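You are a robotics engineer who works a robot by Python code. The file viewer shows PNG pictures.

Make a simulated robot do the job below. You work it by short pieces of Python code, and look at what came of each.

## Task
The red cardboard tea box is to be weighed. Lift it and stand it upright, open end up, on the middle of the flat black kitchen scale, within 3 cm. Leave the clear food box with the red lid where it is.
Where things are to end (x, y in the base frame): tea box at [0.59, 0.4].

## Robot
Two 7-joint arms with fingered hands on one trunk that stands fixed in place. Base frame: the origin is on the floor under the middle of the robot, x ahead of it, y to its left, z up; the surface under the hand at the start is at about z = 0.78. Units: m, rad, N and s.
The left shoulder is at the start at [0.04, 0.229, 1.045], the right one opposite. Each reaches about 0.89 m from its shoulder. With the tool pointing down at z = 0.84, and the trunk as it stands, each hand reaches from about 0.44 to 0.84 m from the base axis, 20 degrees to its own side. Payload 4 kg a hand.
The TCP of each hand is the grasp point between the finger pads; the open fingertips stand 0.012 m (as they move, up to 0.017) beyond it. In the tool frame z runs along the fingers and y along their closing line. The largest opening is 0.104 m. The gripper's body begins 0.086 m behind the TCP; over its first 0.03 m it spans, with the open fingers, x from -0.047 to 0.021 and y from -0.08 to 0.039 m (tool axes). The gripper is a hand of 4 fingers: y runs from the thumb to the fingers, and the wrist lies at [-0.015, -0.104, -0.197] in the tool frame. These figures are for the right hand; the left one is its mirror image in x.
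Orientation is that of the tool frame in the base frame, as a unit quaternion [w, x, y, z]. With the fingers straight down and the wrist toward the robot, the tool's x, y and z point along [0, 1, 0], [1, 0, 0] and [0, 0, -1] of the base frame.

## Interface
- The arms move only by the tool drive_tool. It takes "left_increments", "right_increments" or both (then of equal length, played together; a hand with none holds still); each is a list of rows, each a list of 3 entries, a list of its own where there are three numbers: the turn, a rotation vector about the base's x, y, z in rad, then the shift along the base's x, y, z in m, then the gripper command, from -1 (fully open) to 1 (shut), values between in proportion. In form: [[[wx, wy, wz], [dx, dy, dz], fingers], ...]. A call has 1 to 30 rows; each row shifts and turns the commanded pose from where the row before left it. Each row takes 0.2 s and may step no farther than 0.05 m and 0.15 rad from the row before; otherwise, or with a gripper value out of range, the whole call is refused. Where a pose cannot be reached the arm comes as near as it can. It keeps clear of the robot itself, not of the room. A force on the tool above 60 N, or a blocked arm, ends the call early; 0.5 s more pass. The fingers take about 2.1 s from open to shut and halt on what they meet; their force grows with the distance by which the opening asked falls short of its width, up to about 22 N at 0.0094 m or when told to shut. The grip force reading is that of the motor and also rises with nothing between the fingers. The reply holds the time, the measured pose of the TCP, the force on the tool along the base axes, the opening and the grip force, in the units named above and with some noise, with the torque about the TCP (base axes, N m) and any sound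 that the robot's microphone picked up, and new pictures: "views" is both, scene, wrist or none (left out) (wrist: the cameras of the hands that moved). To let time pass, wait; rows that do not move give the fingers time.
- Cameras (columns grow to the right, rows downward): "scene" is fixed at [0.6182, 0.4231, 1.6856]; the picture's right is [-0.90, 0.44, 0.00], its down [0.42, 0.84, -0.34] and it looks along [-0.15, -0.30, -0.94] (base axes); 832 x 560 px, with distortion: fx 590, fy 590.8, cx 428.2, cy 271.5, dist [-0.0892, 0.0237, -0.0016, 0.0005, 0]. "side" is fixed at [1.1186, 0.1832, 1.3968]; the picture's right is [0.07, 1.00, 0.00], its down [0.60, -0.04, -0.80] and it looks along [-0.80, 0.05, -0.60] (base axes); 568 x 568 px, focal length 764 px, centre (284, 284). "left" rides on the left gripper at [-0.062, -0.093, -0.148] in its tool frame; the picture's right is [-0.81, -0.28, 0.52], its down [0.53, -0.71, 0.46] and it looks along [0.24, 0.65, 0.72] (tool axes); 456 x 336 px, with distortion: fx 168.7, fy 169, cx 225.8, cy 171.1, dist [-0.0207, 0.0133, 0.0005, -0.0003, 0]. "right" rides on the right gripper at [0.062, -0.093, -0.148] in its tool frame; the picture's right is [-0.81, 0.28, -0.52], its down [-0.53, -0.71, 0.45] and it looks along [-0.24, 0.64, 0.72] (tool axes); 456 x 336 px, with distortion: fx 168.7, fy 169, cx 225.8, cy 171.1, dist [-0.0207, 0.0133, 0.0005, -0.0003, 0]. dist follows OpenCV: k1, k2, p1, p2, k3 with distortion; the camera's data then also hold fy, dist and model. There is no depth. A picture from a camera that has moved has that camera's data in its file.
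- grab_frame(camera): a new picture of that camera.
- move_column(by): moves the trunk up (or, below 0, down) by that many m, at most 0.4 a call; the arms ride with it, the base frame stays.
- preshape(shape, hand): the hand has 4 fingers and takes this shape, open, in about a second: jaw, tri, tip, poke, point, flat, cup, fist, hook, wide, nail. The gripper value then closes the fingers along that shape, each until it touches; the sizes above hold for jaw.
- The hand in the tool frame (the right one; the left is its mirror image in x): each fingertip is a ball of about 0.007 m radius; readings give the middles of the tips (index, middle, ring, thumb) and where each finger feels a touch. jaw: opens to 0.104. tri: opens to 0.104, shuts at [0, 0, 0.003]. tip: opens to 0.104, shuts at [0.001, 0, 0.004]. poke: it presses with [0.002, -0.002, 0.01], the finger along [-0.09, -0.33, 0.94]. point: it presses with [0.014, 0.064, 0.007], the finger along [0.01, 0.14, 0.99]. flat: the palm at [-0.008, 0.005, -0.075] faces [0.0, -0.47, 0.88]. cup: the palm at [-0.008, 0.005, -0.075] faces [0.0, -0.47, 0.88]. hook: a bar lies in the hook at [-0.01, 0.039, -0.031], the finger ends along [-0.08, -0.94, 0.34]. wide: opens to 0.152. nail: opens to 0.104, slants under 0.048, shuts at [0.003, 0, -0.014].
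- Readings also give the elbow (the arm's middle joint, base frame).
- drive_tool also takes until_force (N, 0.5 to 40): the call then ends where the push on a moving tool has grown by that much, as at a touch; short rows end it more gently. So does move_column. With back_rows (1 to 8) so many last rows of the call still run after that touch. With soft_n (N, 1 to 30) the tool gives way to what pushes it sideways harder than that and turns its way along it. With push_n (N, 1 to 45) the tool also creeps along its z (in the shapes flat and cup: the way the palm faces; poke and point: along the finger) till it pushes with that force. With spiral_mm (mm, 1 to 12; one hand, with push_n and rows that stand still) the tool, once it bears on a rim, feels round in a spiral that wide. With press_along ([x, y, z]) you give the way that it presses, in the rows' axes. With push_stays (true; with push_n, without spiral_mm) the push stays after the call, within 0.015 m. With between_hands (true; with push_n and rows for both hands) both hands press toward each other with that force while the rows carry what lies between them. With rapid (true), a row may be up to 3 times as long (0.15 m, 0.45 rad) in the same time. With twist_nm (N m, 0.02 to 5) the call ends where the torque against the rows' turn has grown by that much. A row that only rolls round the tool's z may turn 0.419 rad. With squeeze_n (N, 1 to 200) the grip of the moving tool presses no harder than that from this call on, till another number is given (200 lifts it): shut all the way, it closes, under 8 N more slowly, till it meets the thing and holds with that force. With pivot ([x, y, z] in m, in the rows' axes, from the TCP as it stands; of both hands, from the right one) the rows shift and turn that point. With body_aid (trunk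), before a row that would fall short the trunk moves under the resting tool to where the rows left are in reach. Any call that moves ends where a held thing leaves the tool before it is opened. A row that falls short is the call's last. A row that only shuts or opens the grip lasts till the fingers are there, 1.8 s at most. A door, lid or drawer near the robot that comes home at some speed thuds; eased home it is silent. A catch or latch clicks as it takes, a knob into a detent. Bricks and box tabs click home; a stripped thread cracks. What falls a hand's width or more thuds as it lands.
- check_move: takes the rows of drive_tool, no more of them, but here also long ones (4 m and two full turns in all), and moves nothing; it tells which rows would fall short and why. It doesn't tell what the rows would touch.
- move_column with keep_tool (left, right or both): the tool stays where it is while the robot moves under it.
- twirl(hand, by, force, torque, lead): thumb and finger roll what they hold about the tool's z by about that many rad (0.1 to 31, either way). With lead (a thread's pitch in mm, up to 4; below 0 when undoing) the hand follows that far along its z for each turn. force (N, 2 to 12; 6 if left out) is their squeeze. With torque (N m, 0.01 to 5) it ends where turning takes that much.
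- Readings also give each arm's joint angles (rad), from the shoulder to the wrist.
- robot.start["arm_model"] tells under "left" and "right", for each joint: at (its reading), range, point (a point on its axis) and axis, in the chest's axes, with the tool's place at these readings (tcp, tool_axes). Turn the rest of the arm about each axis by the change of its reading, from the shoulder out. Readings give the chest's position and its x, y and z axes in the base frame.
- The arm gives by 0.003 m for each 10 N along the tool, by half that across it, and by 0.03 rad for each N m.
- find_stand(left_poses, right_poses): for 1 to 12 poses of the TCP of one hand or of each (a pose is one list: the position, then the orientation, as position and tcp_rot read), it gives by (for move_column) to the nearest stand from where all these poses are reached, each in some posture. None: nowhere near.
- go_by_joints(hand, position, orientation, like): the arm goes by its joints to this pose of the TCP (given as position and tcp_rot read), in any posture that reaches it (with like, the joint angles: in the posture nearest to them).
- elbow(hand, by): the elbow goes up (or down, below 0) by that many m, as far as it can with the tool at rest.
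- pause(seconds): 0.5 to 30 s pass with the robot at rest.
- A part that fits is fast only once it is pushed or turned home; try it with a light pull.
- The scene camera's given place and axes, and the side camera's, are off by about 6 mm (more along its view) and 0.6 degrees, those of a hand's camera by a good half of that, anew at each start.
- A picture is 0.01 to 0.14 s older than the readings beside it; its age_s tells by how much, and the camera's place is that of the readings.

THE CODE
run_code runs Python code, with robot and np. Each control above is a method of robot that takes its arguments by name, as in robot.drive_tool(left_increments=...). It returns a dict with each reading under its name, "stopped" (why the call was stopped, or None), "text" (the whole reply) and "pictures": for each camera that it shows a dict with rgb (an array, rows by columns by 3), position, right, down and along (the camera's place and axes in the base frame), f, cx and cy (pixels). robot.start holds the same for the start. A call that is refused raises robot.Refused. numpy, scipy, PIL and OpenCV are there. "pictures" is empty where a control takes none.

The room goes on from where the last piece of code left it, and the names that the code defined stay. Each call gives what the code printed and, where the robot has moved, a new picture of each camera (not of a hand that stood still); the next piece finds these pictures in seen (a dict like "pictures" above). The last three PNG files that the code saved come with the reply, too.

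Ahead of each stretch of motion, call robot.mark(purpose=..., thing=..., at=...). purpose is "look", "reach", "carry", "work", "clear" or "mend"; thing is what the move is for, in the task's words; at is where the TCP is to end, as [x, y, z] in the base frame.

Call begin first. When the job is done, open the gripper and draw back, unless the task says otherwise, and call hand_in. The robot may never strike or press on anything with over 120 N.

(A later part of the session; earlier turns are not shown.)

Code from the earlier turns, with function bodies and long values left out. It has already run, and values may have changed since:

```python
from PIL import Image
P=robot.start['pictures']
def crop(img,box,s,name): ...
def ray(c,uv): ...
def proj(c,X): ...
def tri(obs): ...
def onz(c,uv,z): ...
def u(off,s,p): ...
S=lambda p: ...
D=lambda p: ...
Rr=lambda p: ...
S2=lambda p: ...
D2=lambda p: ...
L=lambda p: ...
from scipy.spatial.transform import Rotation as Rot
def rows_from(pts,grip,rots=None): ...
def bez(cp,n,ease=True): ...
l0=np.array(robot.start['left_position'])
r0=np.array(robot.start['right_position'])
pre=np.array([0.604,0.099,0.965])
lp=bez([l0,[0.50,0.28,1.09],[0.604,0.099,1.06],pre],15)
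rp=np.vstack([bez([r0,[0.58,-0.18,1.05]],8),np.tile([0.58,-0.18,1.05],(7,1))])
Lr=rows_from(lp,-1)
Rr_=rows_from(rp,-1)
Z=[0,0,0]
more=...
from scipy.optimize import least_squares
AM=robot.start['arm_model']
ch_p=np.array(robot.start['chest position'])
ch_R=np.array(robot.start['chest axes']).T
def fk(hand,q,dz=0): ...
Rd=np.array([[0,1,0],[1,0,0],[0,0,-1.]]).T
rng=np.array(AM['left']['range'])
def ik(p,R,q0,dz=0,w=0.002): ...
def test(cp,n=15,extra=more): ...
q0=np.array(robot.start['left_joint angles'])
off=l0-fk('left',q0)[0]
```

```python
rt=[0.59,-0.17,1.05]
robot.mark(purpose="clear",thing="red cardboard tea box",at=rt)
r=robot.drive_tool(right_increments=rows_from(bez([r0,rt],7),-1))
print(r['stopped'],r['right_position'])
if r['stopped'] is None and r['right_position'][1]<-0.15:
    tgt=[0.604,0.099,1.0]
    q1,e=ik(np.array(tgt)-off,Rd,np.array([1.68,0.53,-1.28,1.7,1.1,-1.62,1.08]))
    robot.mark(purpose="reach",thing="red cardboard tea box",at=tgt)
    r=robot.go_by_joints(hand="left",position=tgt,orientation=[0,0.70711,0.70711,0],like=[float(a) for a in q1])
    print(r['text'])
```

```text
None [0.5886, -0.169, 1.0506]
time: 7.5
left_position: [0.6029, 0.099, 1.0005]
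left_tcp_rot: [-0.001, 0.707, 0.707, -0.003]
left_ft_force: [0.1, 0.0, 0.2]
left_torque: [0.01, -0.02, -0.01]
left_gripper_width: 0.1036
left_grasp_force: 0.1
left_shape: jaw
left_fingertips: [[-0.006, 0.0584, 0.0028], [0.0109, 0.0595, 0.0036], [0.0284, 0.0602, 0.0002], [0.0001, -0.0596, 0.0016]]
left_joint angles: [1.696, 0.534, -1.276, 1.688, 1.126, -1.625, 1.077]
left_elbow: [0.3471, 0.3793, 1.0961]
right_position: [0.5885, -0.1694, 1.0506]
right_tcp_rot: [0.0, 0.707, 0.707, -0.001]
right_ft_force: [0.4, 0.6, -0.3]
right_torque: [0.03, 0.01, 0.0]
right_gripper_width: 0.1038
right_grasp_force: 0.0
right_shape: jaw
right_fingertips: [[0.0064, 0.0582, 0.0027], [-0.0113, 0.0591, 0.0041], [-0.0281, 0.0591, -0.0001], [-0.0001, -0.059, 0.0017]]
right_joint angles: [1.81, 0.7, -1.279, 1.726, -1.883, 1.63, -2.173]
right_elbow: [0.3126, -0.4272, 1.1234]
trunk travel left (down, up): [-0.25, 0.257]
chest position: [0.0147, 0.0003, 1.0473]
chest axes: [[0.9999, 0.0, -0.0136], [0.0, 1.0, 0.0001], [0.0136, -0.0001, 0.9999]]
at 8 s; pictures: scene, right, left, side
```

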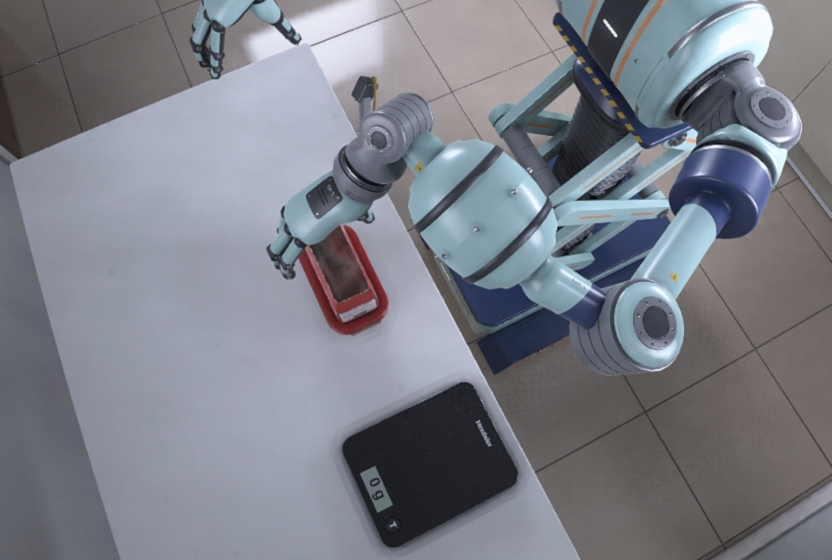

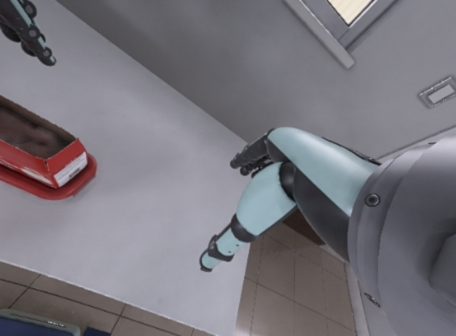

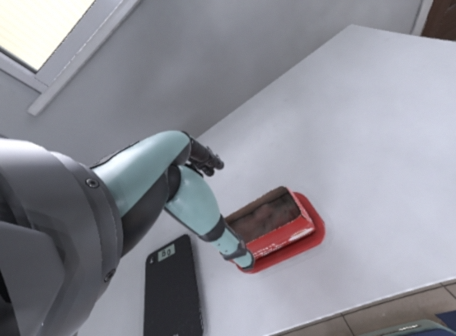

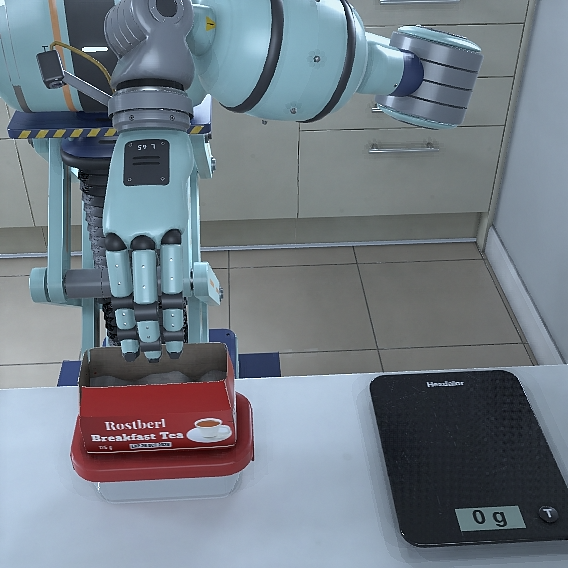

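```python
from PIL import ImageDraw
def tips(r,h='left'):
    q=r[h+'_tcp_rot'];R=Rot.from_quat([q[1],q[2],q[3],q[0]]).as_matrix()
    return np.array(r[h+'_fingertips'])@R.T+r[h+'_position']
rim=np.array([[0.6275,0.0368,0.923],[0.6266,0.162,0.923],[0.5798,0.1626,0.9246],[0.5803,0.0381,0.925]])
def ov(c,box,s,name,pts):
    im=Image.fromarray(c['rgb']).crop(box);im=im.resize((im.width*s,im.height*s),Image.BICUBIC);d=ImageDraw.Draw(im)
    for p in proj(c,pts):
        x,y=(p[0]-box[0]+.5)*s,(p[1]-box[1]+.5)*s;d.ellipse([x-4,y-4,x+4,y+4],fill=(0,255,0))
    im.save(name)
pts=np.vstack([rim,tips(r)])
ov(seen['left'],(180,130,340,290),6,'a.png',pts)
ov(seen['side'],(55,280,275,480),5,'b.png',pts)
ov(seen['scene'],(250,180,410,345),6,'c.png',pts)
print(robot.check_move(left_increments=[[Z,[0,0,-0.128],-1],[Z,[0,0,0.04],-1],[Z,[-0.007,0.15,0.01],-1],[Z,[-0.007,0.15,-0.04],-1],[Z,[0,0,-0.065],-1],[Z,[0,0,0.14],-1]])['text'])
```

```text
every row is in reach
left fingertips at the last pose, as now bent (base frame): [[0.648, 0.393, 0.954], [0.649, 0.41, 0.953], [0.65, 0.427, 0.957], [0.531, 0.399, 0.955]]
at 8 s; pictures: scene, side, a.png, b.png, c.png
```

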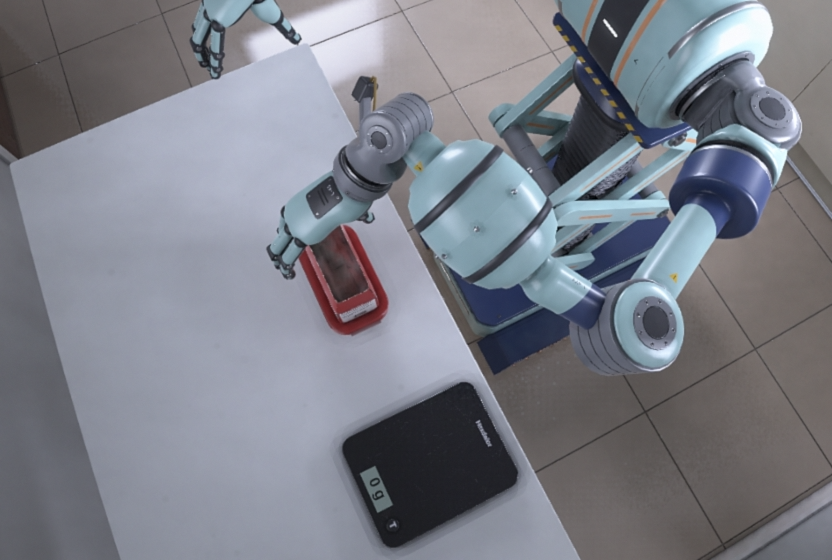

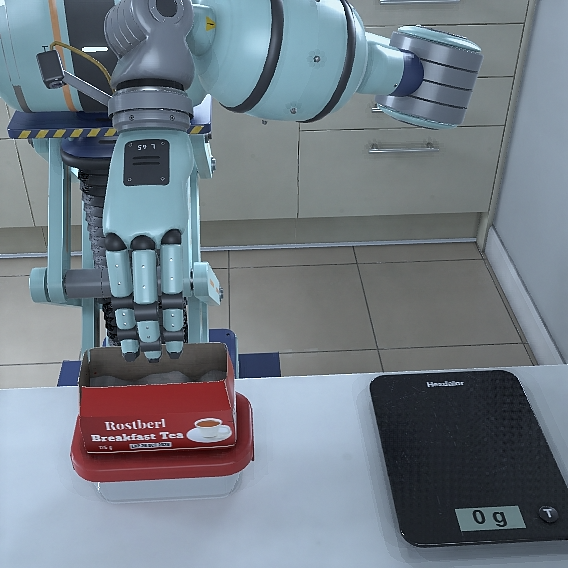

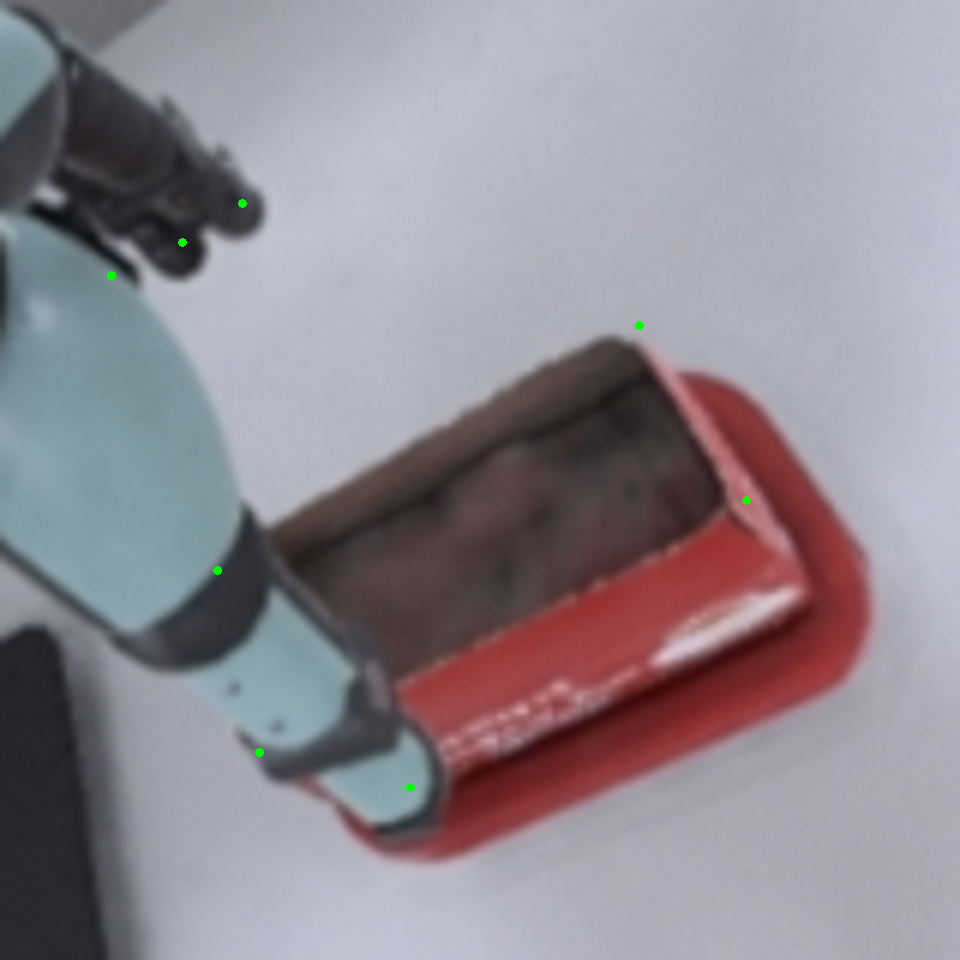

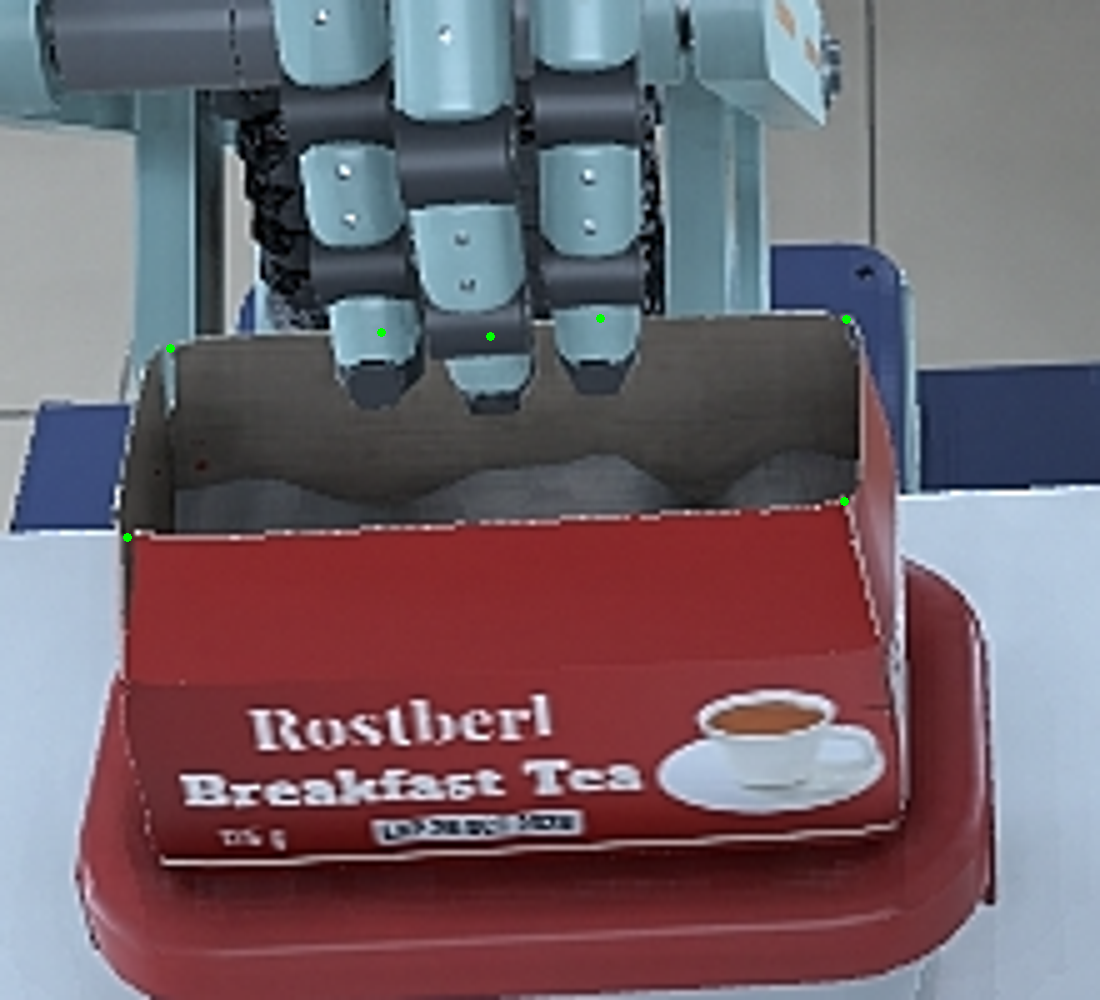

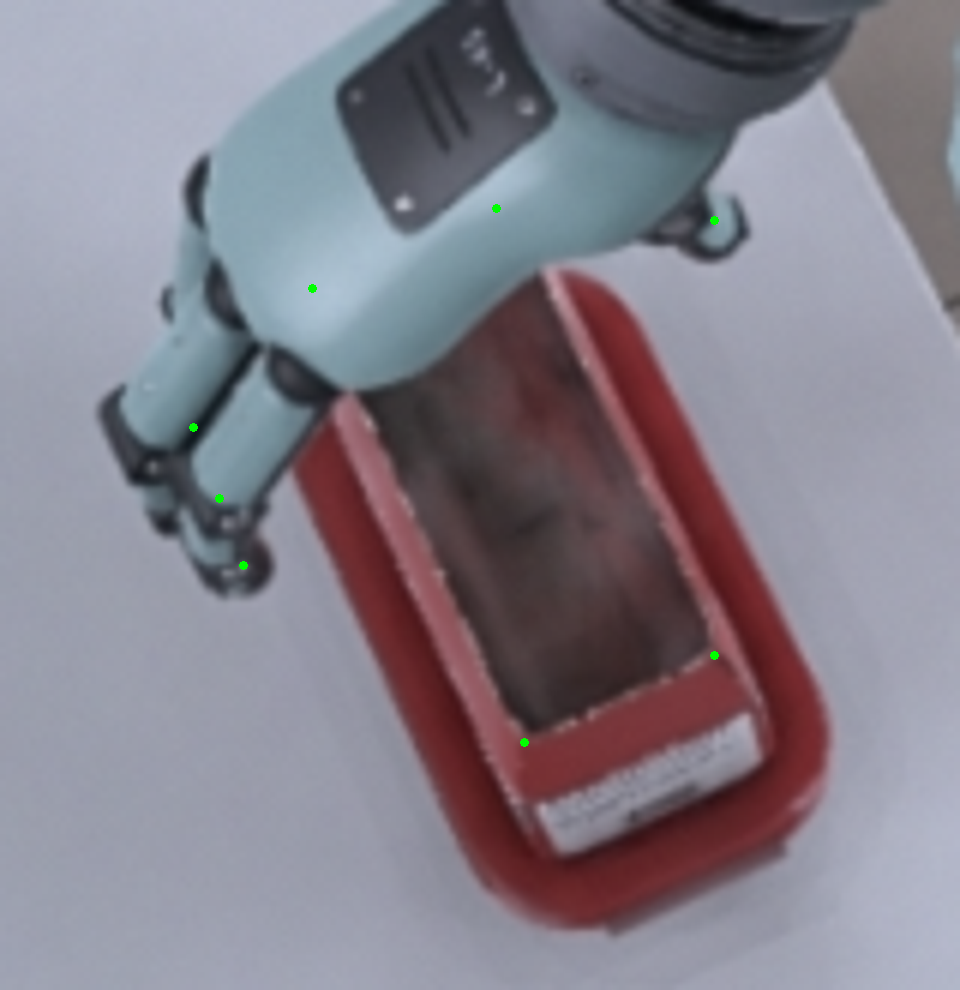

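```python
p0=np.array(r['left_position']);g=[0.603,0.099,0.877]
robot.mark(purpose="reach",thing="red cardboard tea box",at=g)
r=robot.drive_tool(left_increments=rows_from(bez([p0,g],8),np.linspace(-1,-0.72,8)))
print(r['text'])
```

```text
time: 9.7
left_position: [0.6021, 0.0991, 0.8781]
left_tcp_rot: [-0.001, 0.707, 0.707, -0.003]
left_ft_force: [-0.8, -1.0, 1.3]
left_torque: [0.0, -0.02, 0.02]
left_gripper_width: 0.0908
left_grasp_force: 5.7
left_shape: jaw
left_fingertips: [[-0.0055, 0.0493, 0.0049], [0.0109, 0.0501, 0.0044], [0.027, 0.0475, -0.0002], [-0.0005, -0.0448, 0.0048]]
left_touch: [[-0.0091, 0.032, -0.049], -, -, [-0.0026, -0.0302, -0.0486]]
left_joint angles: [1.491, 0.583, -1.372, 1.791, 0.934, -1.48, 1.176]
left_elbow: [0.3444, 0.3949, 1.032]
right_position: [0.5885, -0.1694, 1.0506]
right_tcp_rot: [0.0, 0.707, 0.707, -0.001]
right_ft_force: [-0.2, -0.6, 0.3]
right_torque: [0.0, -0.01, 0.01]
right_gripper_width: 0.1038
right_grasp_force: 0.0
right_shape: jaw
right_fingertips: [[0.0064, 0.0582, 0.0027], [-0.0113, 0.0591, 0.0041], [-0.0281, 0.0591, -0.0001], [-0.0001, -0.059, 0.0017]]
right_joint angles: [1.808, 0.702, -1.281, 1.73, -1.885, 1.628, -2.171]
right_elbow: [0.3116, -0.4272, 1.123]
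left joints allow a turn about the tool's z of: [2.443, -2.269]
trunk travel left (down, up): [-0.25, 0.257]
chest position: [0.0135, -0.0001, 1.0485]
chest axes: [[0.9999, 0.0, -0.0136], [0.0, 1.0, 0.0001], [0.0136, -0.0001, 0.9999]]
at 10 s; pictures: scene, left, side
```

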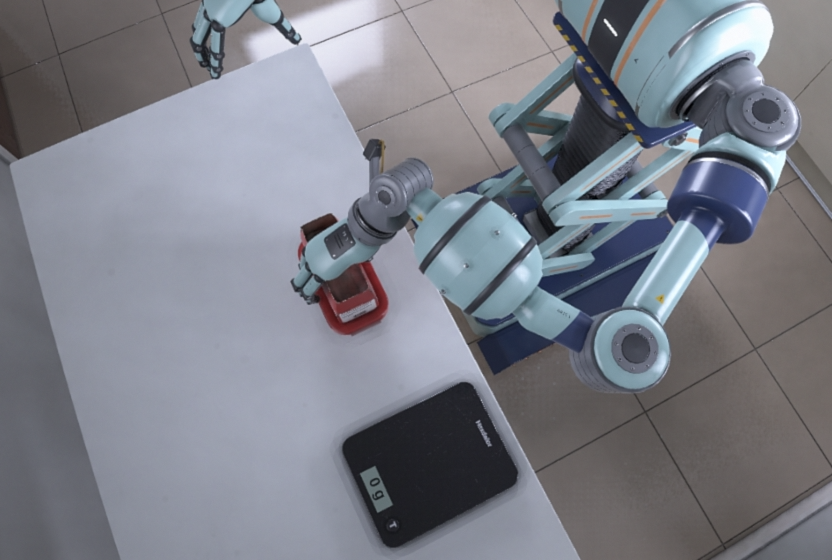

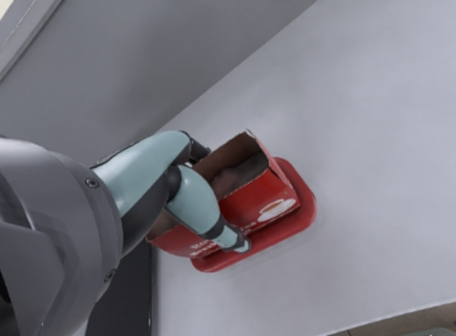

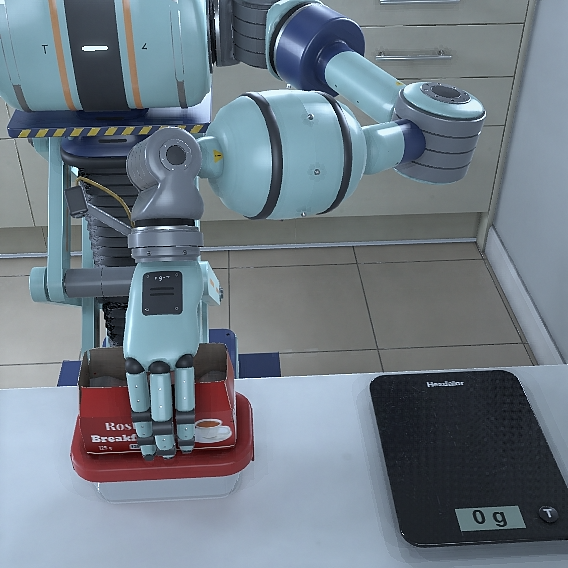

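```python
def two(a,b,box,s,name):
    ims=[Image.fromarray(x).crop(box) for x in (a,b)]
    im=Image.new('RGB',(ims[0].width*2,ims[0].height));im.paste(ims[0],(0,0));im.paste(ims[1],(ims[0].width,0))
    im.resize((im.width*s,im.height*s),Image.BICUBIC).save(name)
two(P['side']['rgb'],seen['side']['rgb'],(60,330,265,510),4,'a.png')
two(P['scene']['rgb'],seen['scene']['rgb'],(280,195,410,345),6,'b.png')
rc=robot.grab_frame(camera='right')['pictures']['right']
crop(rc['rgb'],(0,40,150,220),6,'c.png')
```

```text
at 10 s; pictures: a.png, b.png, c.png
```

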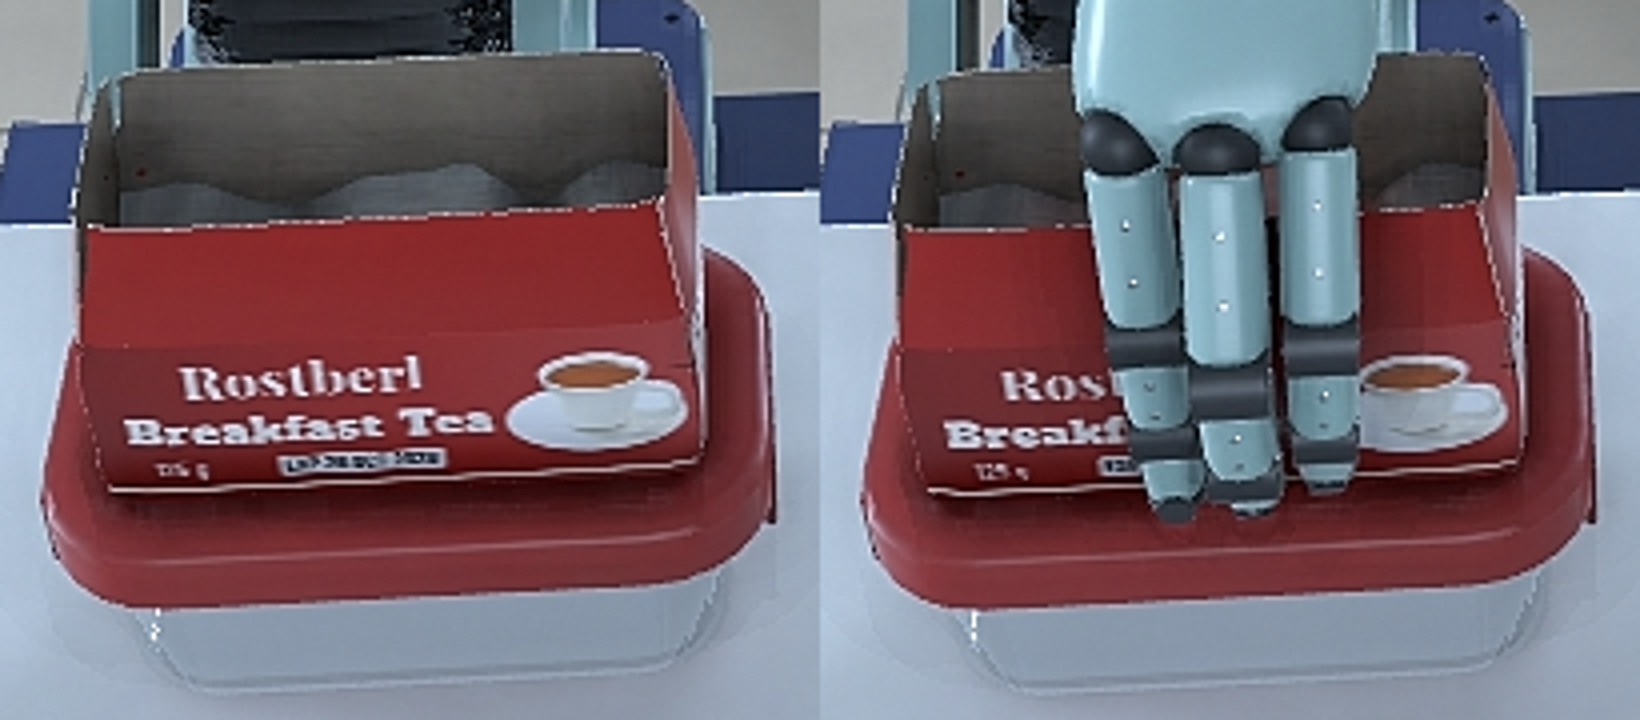

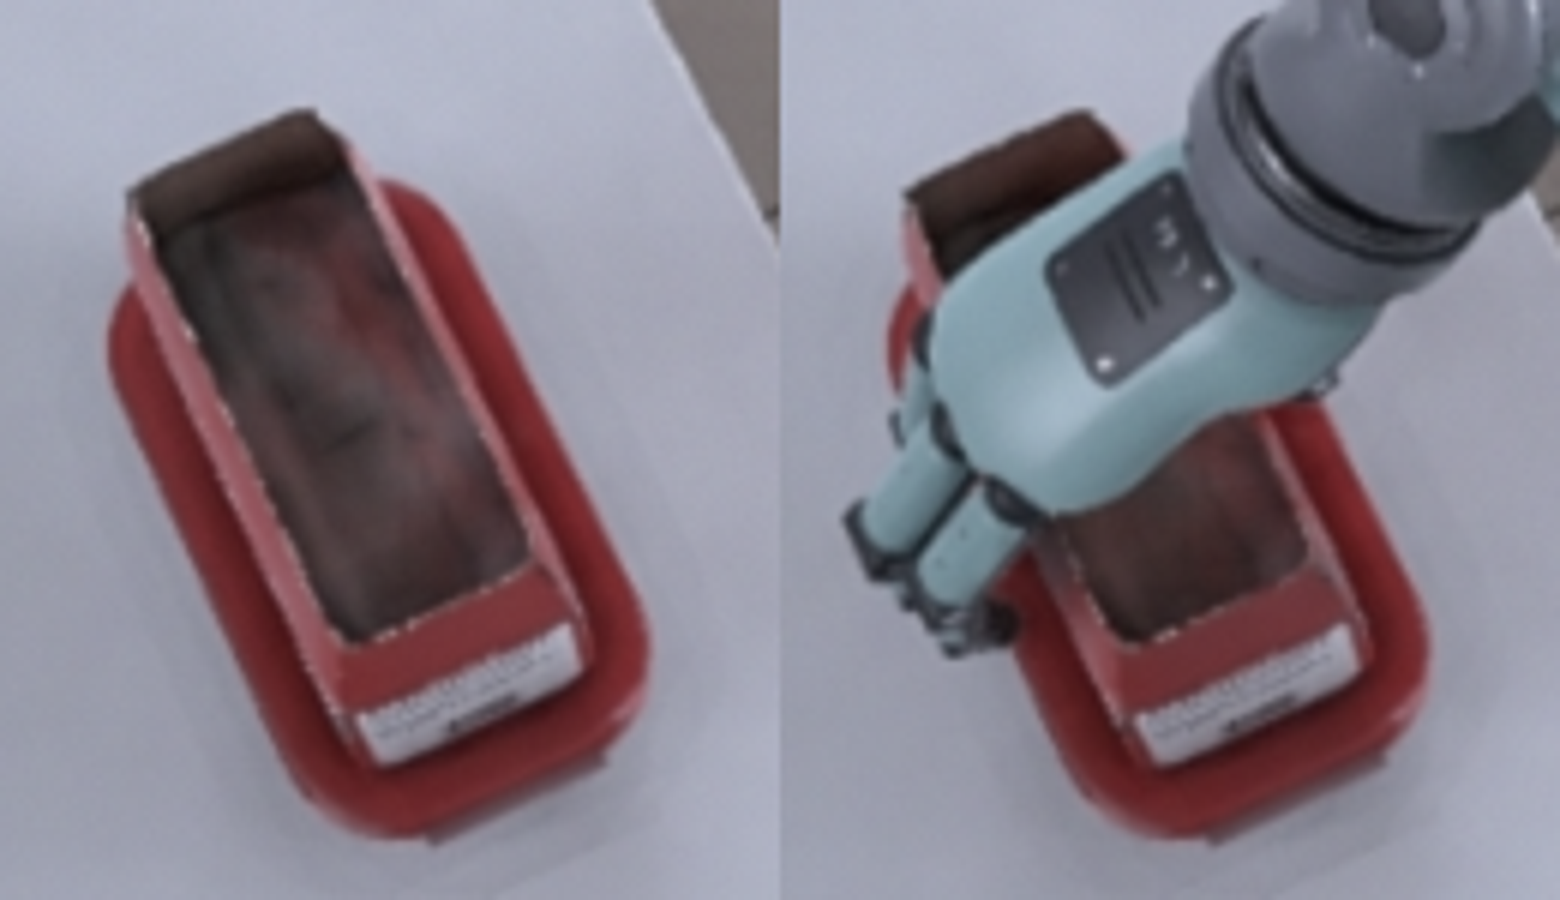

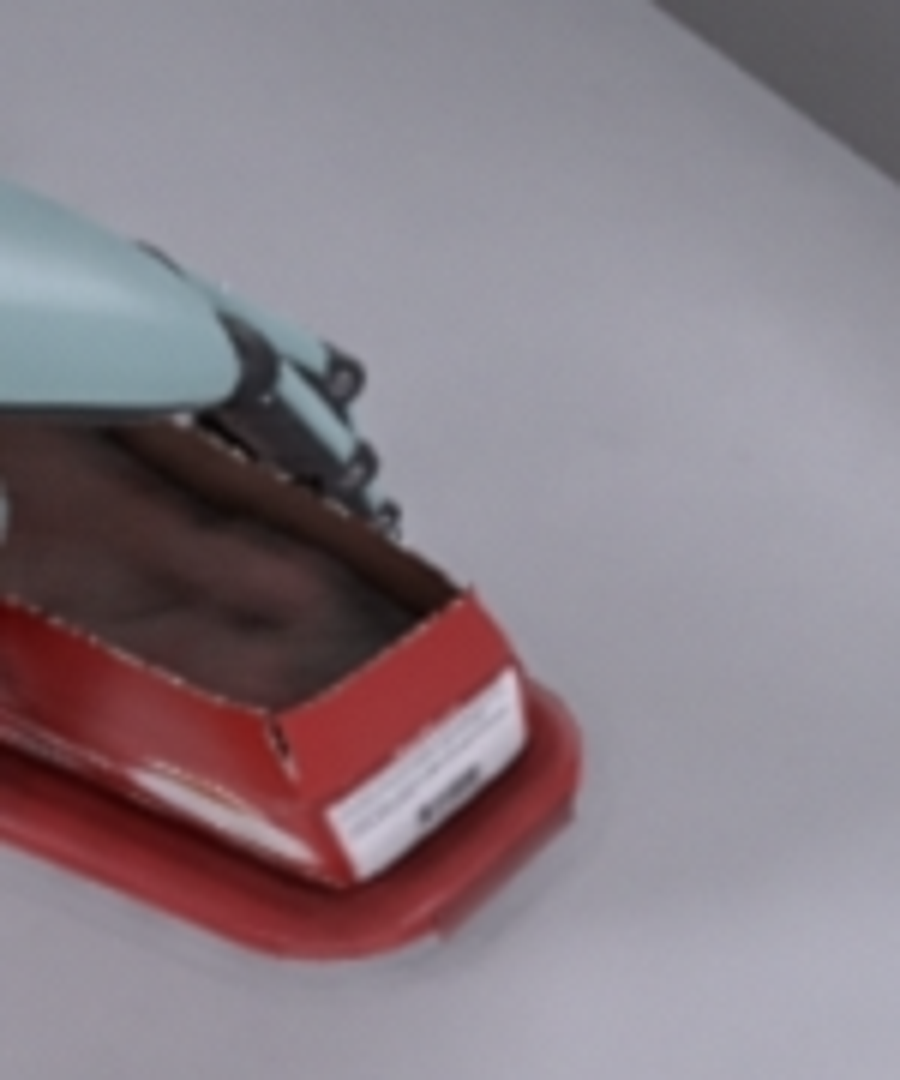

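```python
robot.mark(purpose="reach",thing="red cardboard tea box",at=[0.603,0.099,0.893])
r=robot.drive_tool(left_increments=[[Z,[0.0005,0,0.008],-0.72],[Z,[0.0005,0,0.007],-0.72],[Z,Z,-0.6],[Z,Z,1],[Z,Z,1]],squeeze_n=8)
print(r['text'])
```

```text
time: 10.7
left_position: [0.6044, 0.1001, 0.8856]
left_tcp_rot: [-0.001, 0.707, 0.707, -0.004]
left_ft_force: [-0.1, -0.8, 0.1]
left_torque: [0.02, -0.02, 0.0]
left_gripper_width: 0.0923
left_grasp_force: 0.1
left_shape: jaw
left_fingertips: [[-0.0066, 0.0523, 0.0034], [0.0115, 0.0509, 0.0043], [0.0274, 0.0522, -0.0004], [0.0003, -0.0532, 0.0042]]
left_joint angles: [1.499, 0.579, -1.36, 1.785, 0.946, -1.494, 1.166]
left_elbow: [0.3447, 0.3928, 1.0335]
right_position: [0.5887, -0.169, 1.0505]
right_tcp_rot: [0.0, 0.707, 0.707, -0.001]
right_ft_force: [-0.6, 0.0, -0.1]
right_torque: [0.04, -0.01, 0.01]
right_gripper_width: 0.1038
right_grasp_force: 0.1
right_shape: jaw
right_fingertips: [[0.0064, 0.0582, 0.0027], [-0.0113, 0.0591, 0.0041], [-0.0281, 0.0591, -0.0001], [-0.0001, -0.059, 0.0017]]
right_joint angles: [1.808, 0.702, -1.281, 1.73, -1.885, 1.628, -2.171]
right_elbow: [0.3116, -0.4272, 1.123]
left joints allow a turn about the tool's z of: [2.443, -2.094]
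trunk travel left (down, up): [-0.254, 0.253]
chest position: [0.0139, 0.0003, 1.0484]
chest axes: [[0.9999, 0.0, -0.0139], [0.0, 1.0, -0.0003], [0.0139, 0.0003, 0.9999]]
stopped in row 2 (left hand): the held thing left the tool; the commanded pose is now the measured one
at 11 s; pictures: scene, left, side
```

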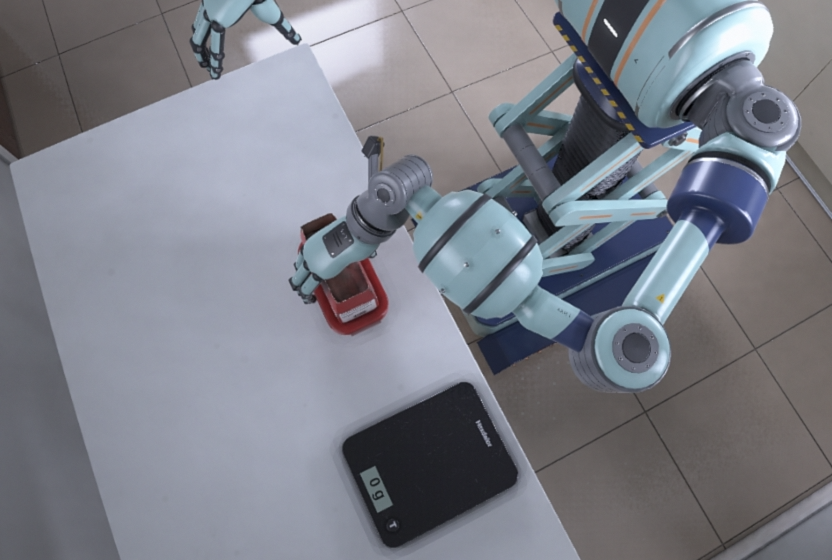

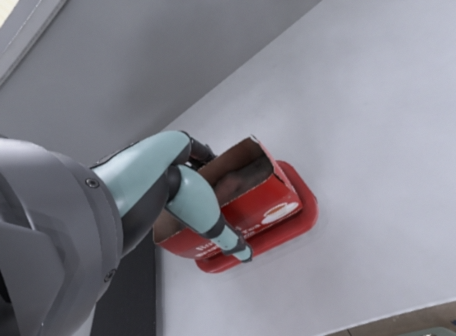

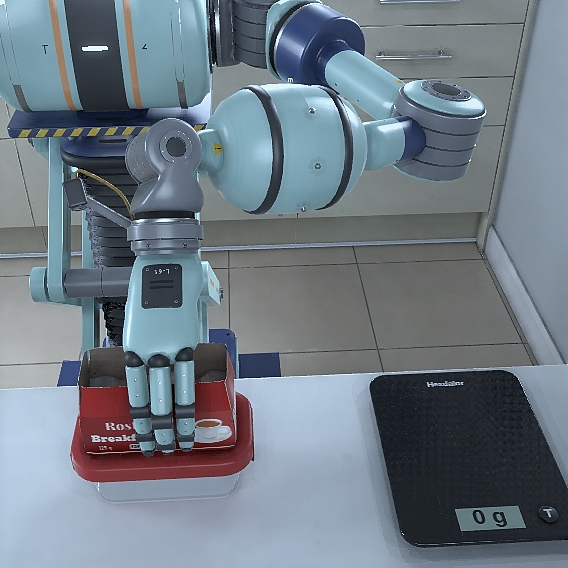

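```python
robot.mark(purpose="reach",thing="red cardboard tea box",at=[0.6035,0.100,0.893])
r=robot.drive_tool(left_increments=[[Z,[-0.001,0,0.008],-0.68],[Z,Z,1],[Z,Z,1]],squeeze_n=8)
print(r['text'])
```

```text
time: 13.0
left_position: [0.6028, 0.1003, 0.8941]
left_tcp_rot: [0.0, 0.707, 0.707, -0.003]
left_ft_force: [0.2, 0.6, 0.4]
left_mean force: [-0.49, 0.33, -0.16]
left_torque: [0.02, 0.02, 0.01]
left_gripper_width: 0.0618
left_grasp_force: 8.1
left_shape: jaw
left_fingertips: [[-0.0057, 0.0358, 0.0035], [0.0112, 0.0368, 0.0046], [0.0272, 0.037, -0.0002], [0.0005, -0.0397, 0.0034]]
left_touch: [[-0.0054, 0.0311, 0.0042], [0.0112, 0.0316, 0.0044], [0.0268, 0.0309, 0.0002], [0.0004, -0.035, 0.0035]]
left_joint angles: [1.511, 0.578, -1.349, 1.785, 0.96, -1.508, 1.161]
left_elbow: [0.3455, 0.3929, 1.0374]
right_position: [0.5886, -0.1693, 1.0505]
right_tcp_rot: [0.0, 0.707, 0.707, -0.001]
right_ft_force: [-0.2, 0.9, -1.2]
right_mean force: [0.09, -0.02, -0.01]
right_torque: [0.0, -0.01, 0.0]
right_gripper_width: 0.1038
right_grasp_force: 0.1
right_shape: jaw
right_fingertips: [[0.0064, 0.0582, 0.0027], [-0.0113, 0.0591, 0.0041], [-0.0281, 0.0591, -0.0001], [-0.0001, -0.059, 0.0017]]
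right_joint angles: [1.808, 0.702, -1.281, 1.73, -1.885, 1.628, -2.171]
right_elbow: [0.3116, -0.4272, 1.123]
left joints allow a turn about the tool's z of: [2.443, -2.269]
trunk travel left (down, up): [-0.254, 0.253]
chest position: [0.0137, 0.0, 1.0484]
chest axes: [[0.9999, -0.0001, -0.0137], [0.0001, 1.0, 0.0], [0.0137, 0.0, 0.9999]]
at 13 s; pictures: scene, left, side
```

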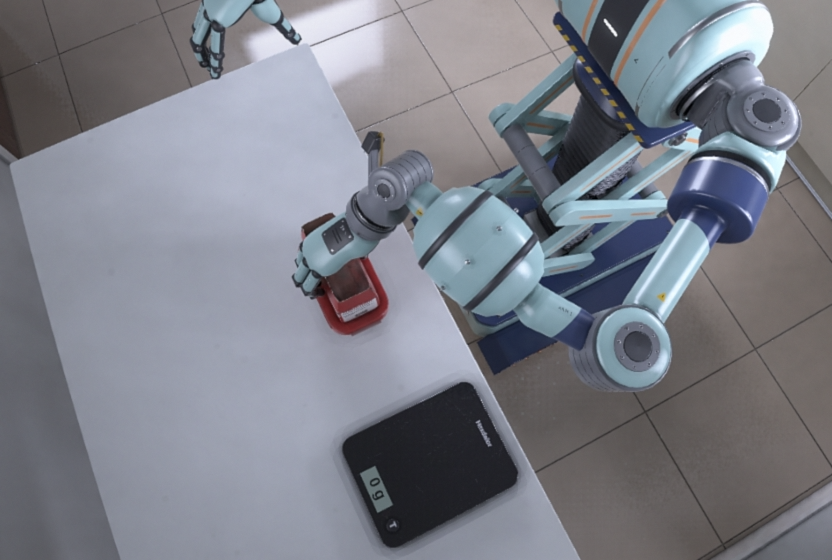

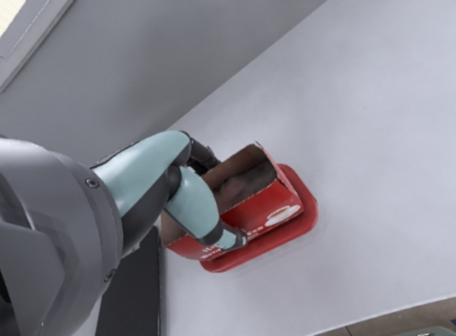

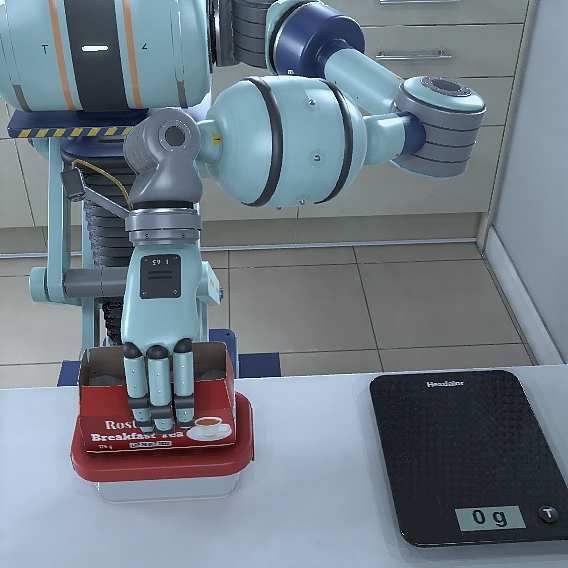

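```python
p0=np.array(r['left_position']);t=np.array([0.595,0.399,0.866])
path=bez([p0,p0+[0,0,0.07],p0+[0,0.02,0.08],[0.595,0.38,0.97],t+[0,0,0.07],t],22)
print(path)
rows=rows_from(path,1)
c=robot.check_move(left_increments=rows)['text'];print(c)
if c.startswith('every row'):
    robot.mark(purpose="carry",thing="red cardboard tea box",at=[0.595,0.399,0.847])
    r=robot.drive_tool(left_increments=rows,squeeze_n=8)
    print(r['text'])
```

```text
[[0.6028 0.1003 0.8941]
 [0.6028 0.1004 0.9017]
 [0.6028 0.1013 0.9122]
 [0.6027 0.1046 0.9247]
 [0.6025 0.1132 0.9373]
 [0.6022 0.1274 0.947 ]
 [0.6017 0.1452 0.9534]
 [0.6012 0.1651 0.9574]
 [0.6006 0.1865 0.9597]
 [0.6    0.2088 0.9606]
 [0.5994 0.2317 0.9604]
 [0.5988 0.2549 0.9591]
 [0.5981 0.278  0.9567]
 [0.5975 0.3006 0.9531]
 [0.5969 0.3224 0.9483]
 [0.5964 0.343  0.942 ]
 [0.5959 0.3616 0.9338]
 [0.5955 0.3774 0.9234]
 [0.5952 0.3889 0.9106]
 [0.5951 0.3954 0.8968]
 [0.595  0.3981 0.8841]
 [0.595  0.3989 0.8736]
 [0.595  0.399  0.866 ]]
every row is in reach
left fingertips at the last pose, as now bent (base frame): [[0.631, 0.392, 0.861], [0.632, 0.409, 0.861], [0.632, 0.425, 0.865], [0.555, 0.397, 0.863]]
time: 17.9
left_position: [0.5946, 0.3968, 0.8665]
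left_tcp_rot: [-0.001, 0.707, 0.707, -0.002]
left_ft_force: [0.3, -0.5, -0.4]
left_torque: [0.03, -0.02, -0.05]
left_gripper_width: 0.0547
left_grasp_force: 8.0
left_shape: jaw
left_fingertips: [[-0.0064, 0.0325, 0.0039], [0.011, 0.0344, 0.0039], [0.027, 0.0344, -0.0002], [0.0012, -0.0377, 0.002]]
left_touch: [[-0.0057, 0.028, 0.0041], [0.0112, 0.0278, 0.004], [0.027, 0.0286, 0.0008], [0.001, -0.032, 0.0026]]
left_joint angles: [1.323, 1.199, -1.204, 1.733, 1.173, -1.15, 0.56]
left_elbow: [0.1915, 0.5386, 1.0258]
right_position: [0.5882, -0.1695, 1.0503]
right_tcp_rot: [0.0, 0.707, 0.707, -0.001]
right_ft_force: [1.5, 0.0, 0.6]
right_torque: [0.02, 0.01, 0.0]
right_gripper_width: 0.1038
right_grasp_force: 0.1
right_shape: jaw
right_fingertips: [[0.0064, 0.0582, 0.0027], [-0.0113, 0.0591, 0.0041], [-0.0281, 0.0591, -0.0001], [-0.0001, -0.059, 0.0017]]
right_joint angles: [1.803, 0.705, -1.283, 1.737, -1.888, 1.623, -2.168]
right_elbow: [0.3099, -0.4289, 1.1275]
left joints allow a turn about the tool's z of: [1.92, -2.793]
trunk travel left (down, up): [-0.254, 0.253]
chest position: [0.0143, 0.0, 1.0531]
chest axes: [[0.9999, -0.0001, -0.0137], [0.0001, 1.0, 0.0], [0.0137, 0.0, 0.9999]]
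at 18 s; pictures: scene, left, side
```

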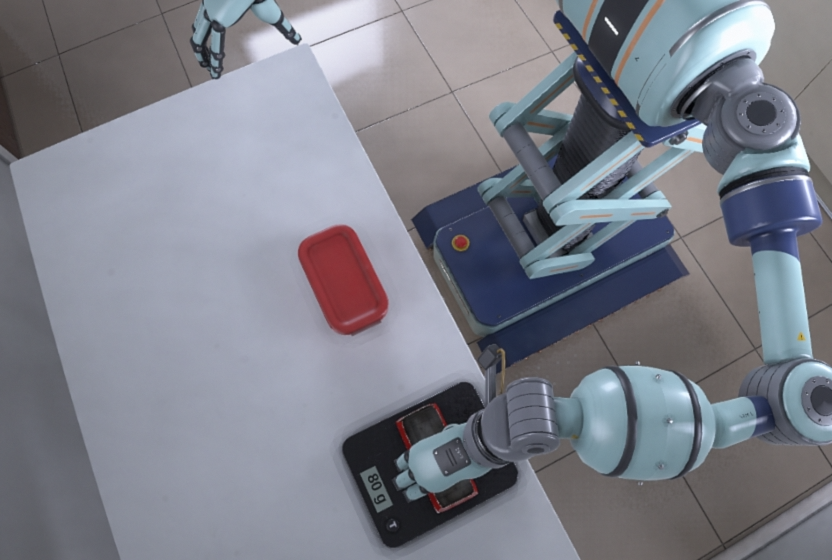

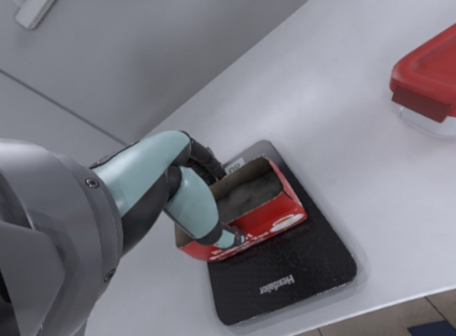

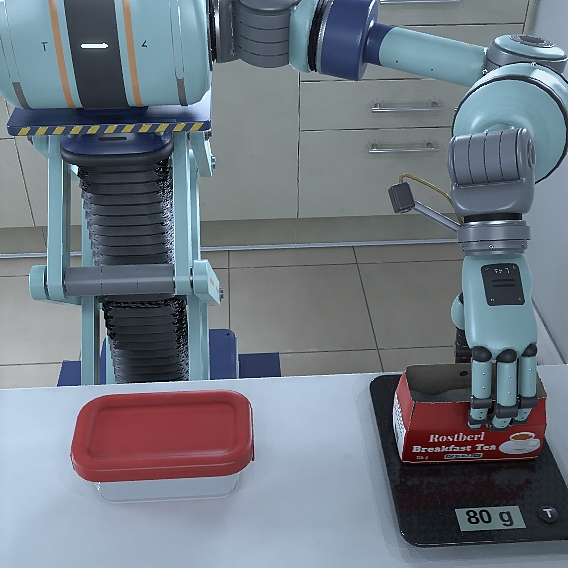

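```python
sd=robot.grab_frame(camera='side')['pictures']['side'];sc=robot.grab_frame(camera='scene')['pictures']['scene'];lc=robot.grab_frame(camera='left')['pictures']['left']
crop(sd['rgb'],(365,335,568,550),5,'a.png')
crop(sc['rgb'],(335,375,525,555),5,'b.png')
crop(lc['rgb'],(160,130,370,330),5,'c.png')
```

```text
at 18 s; pictures: a.png, b.png, c.png
```

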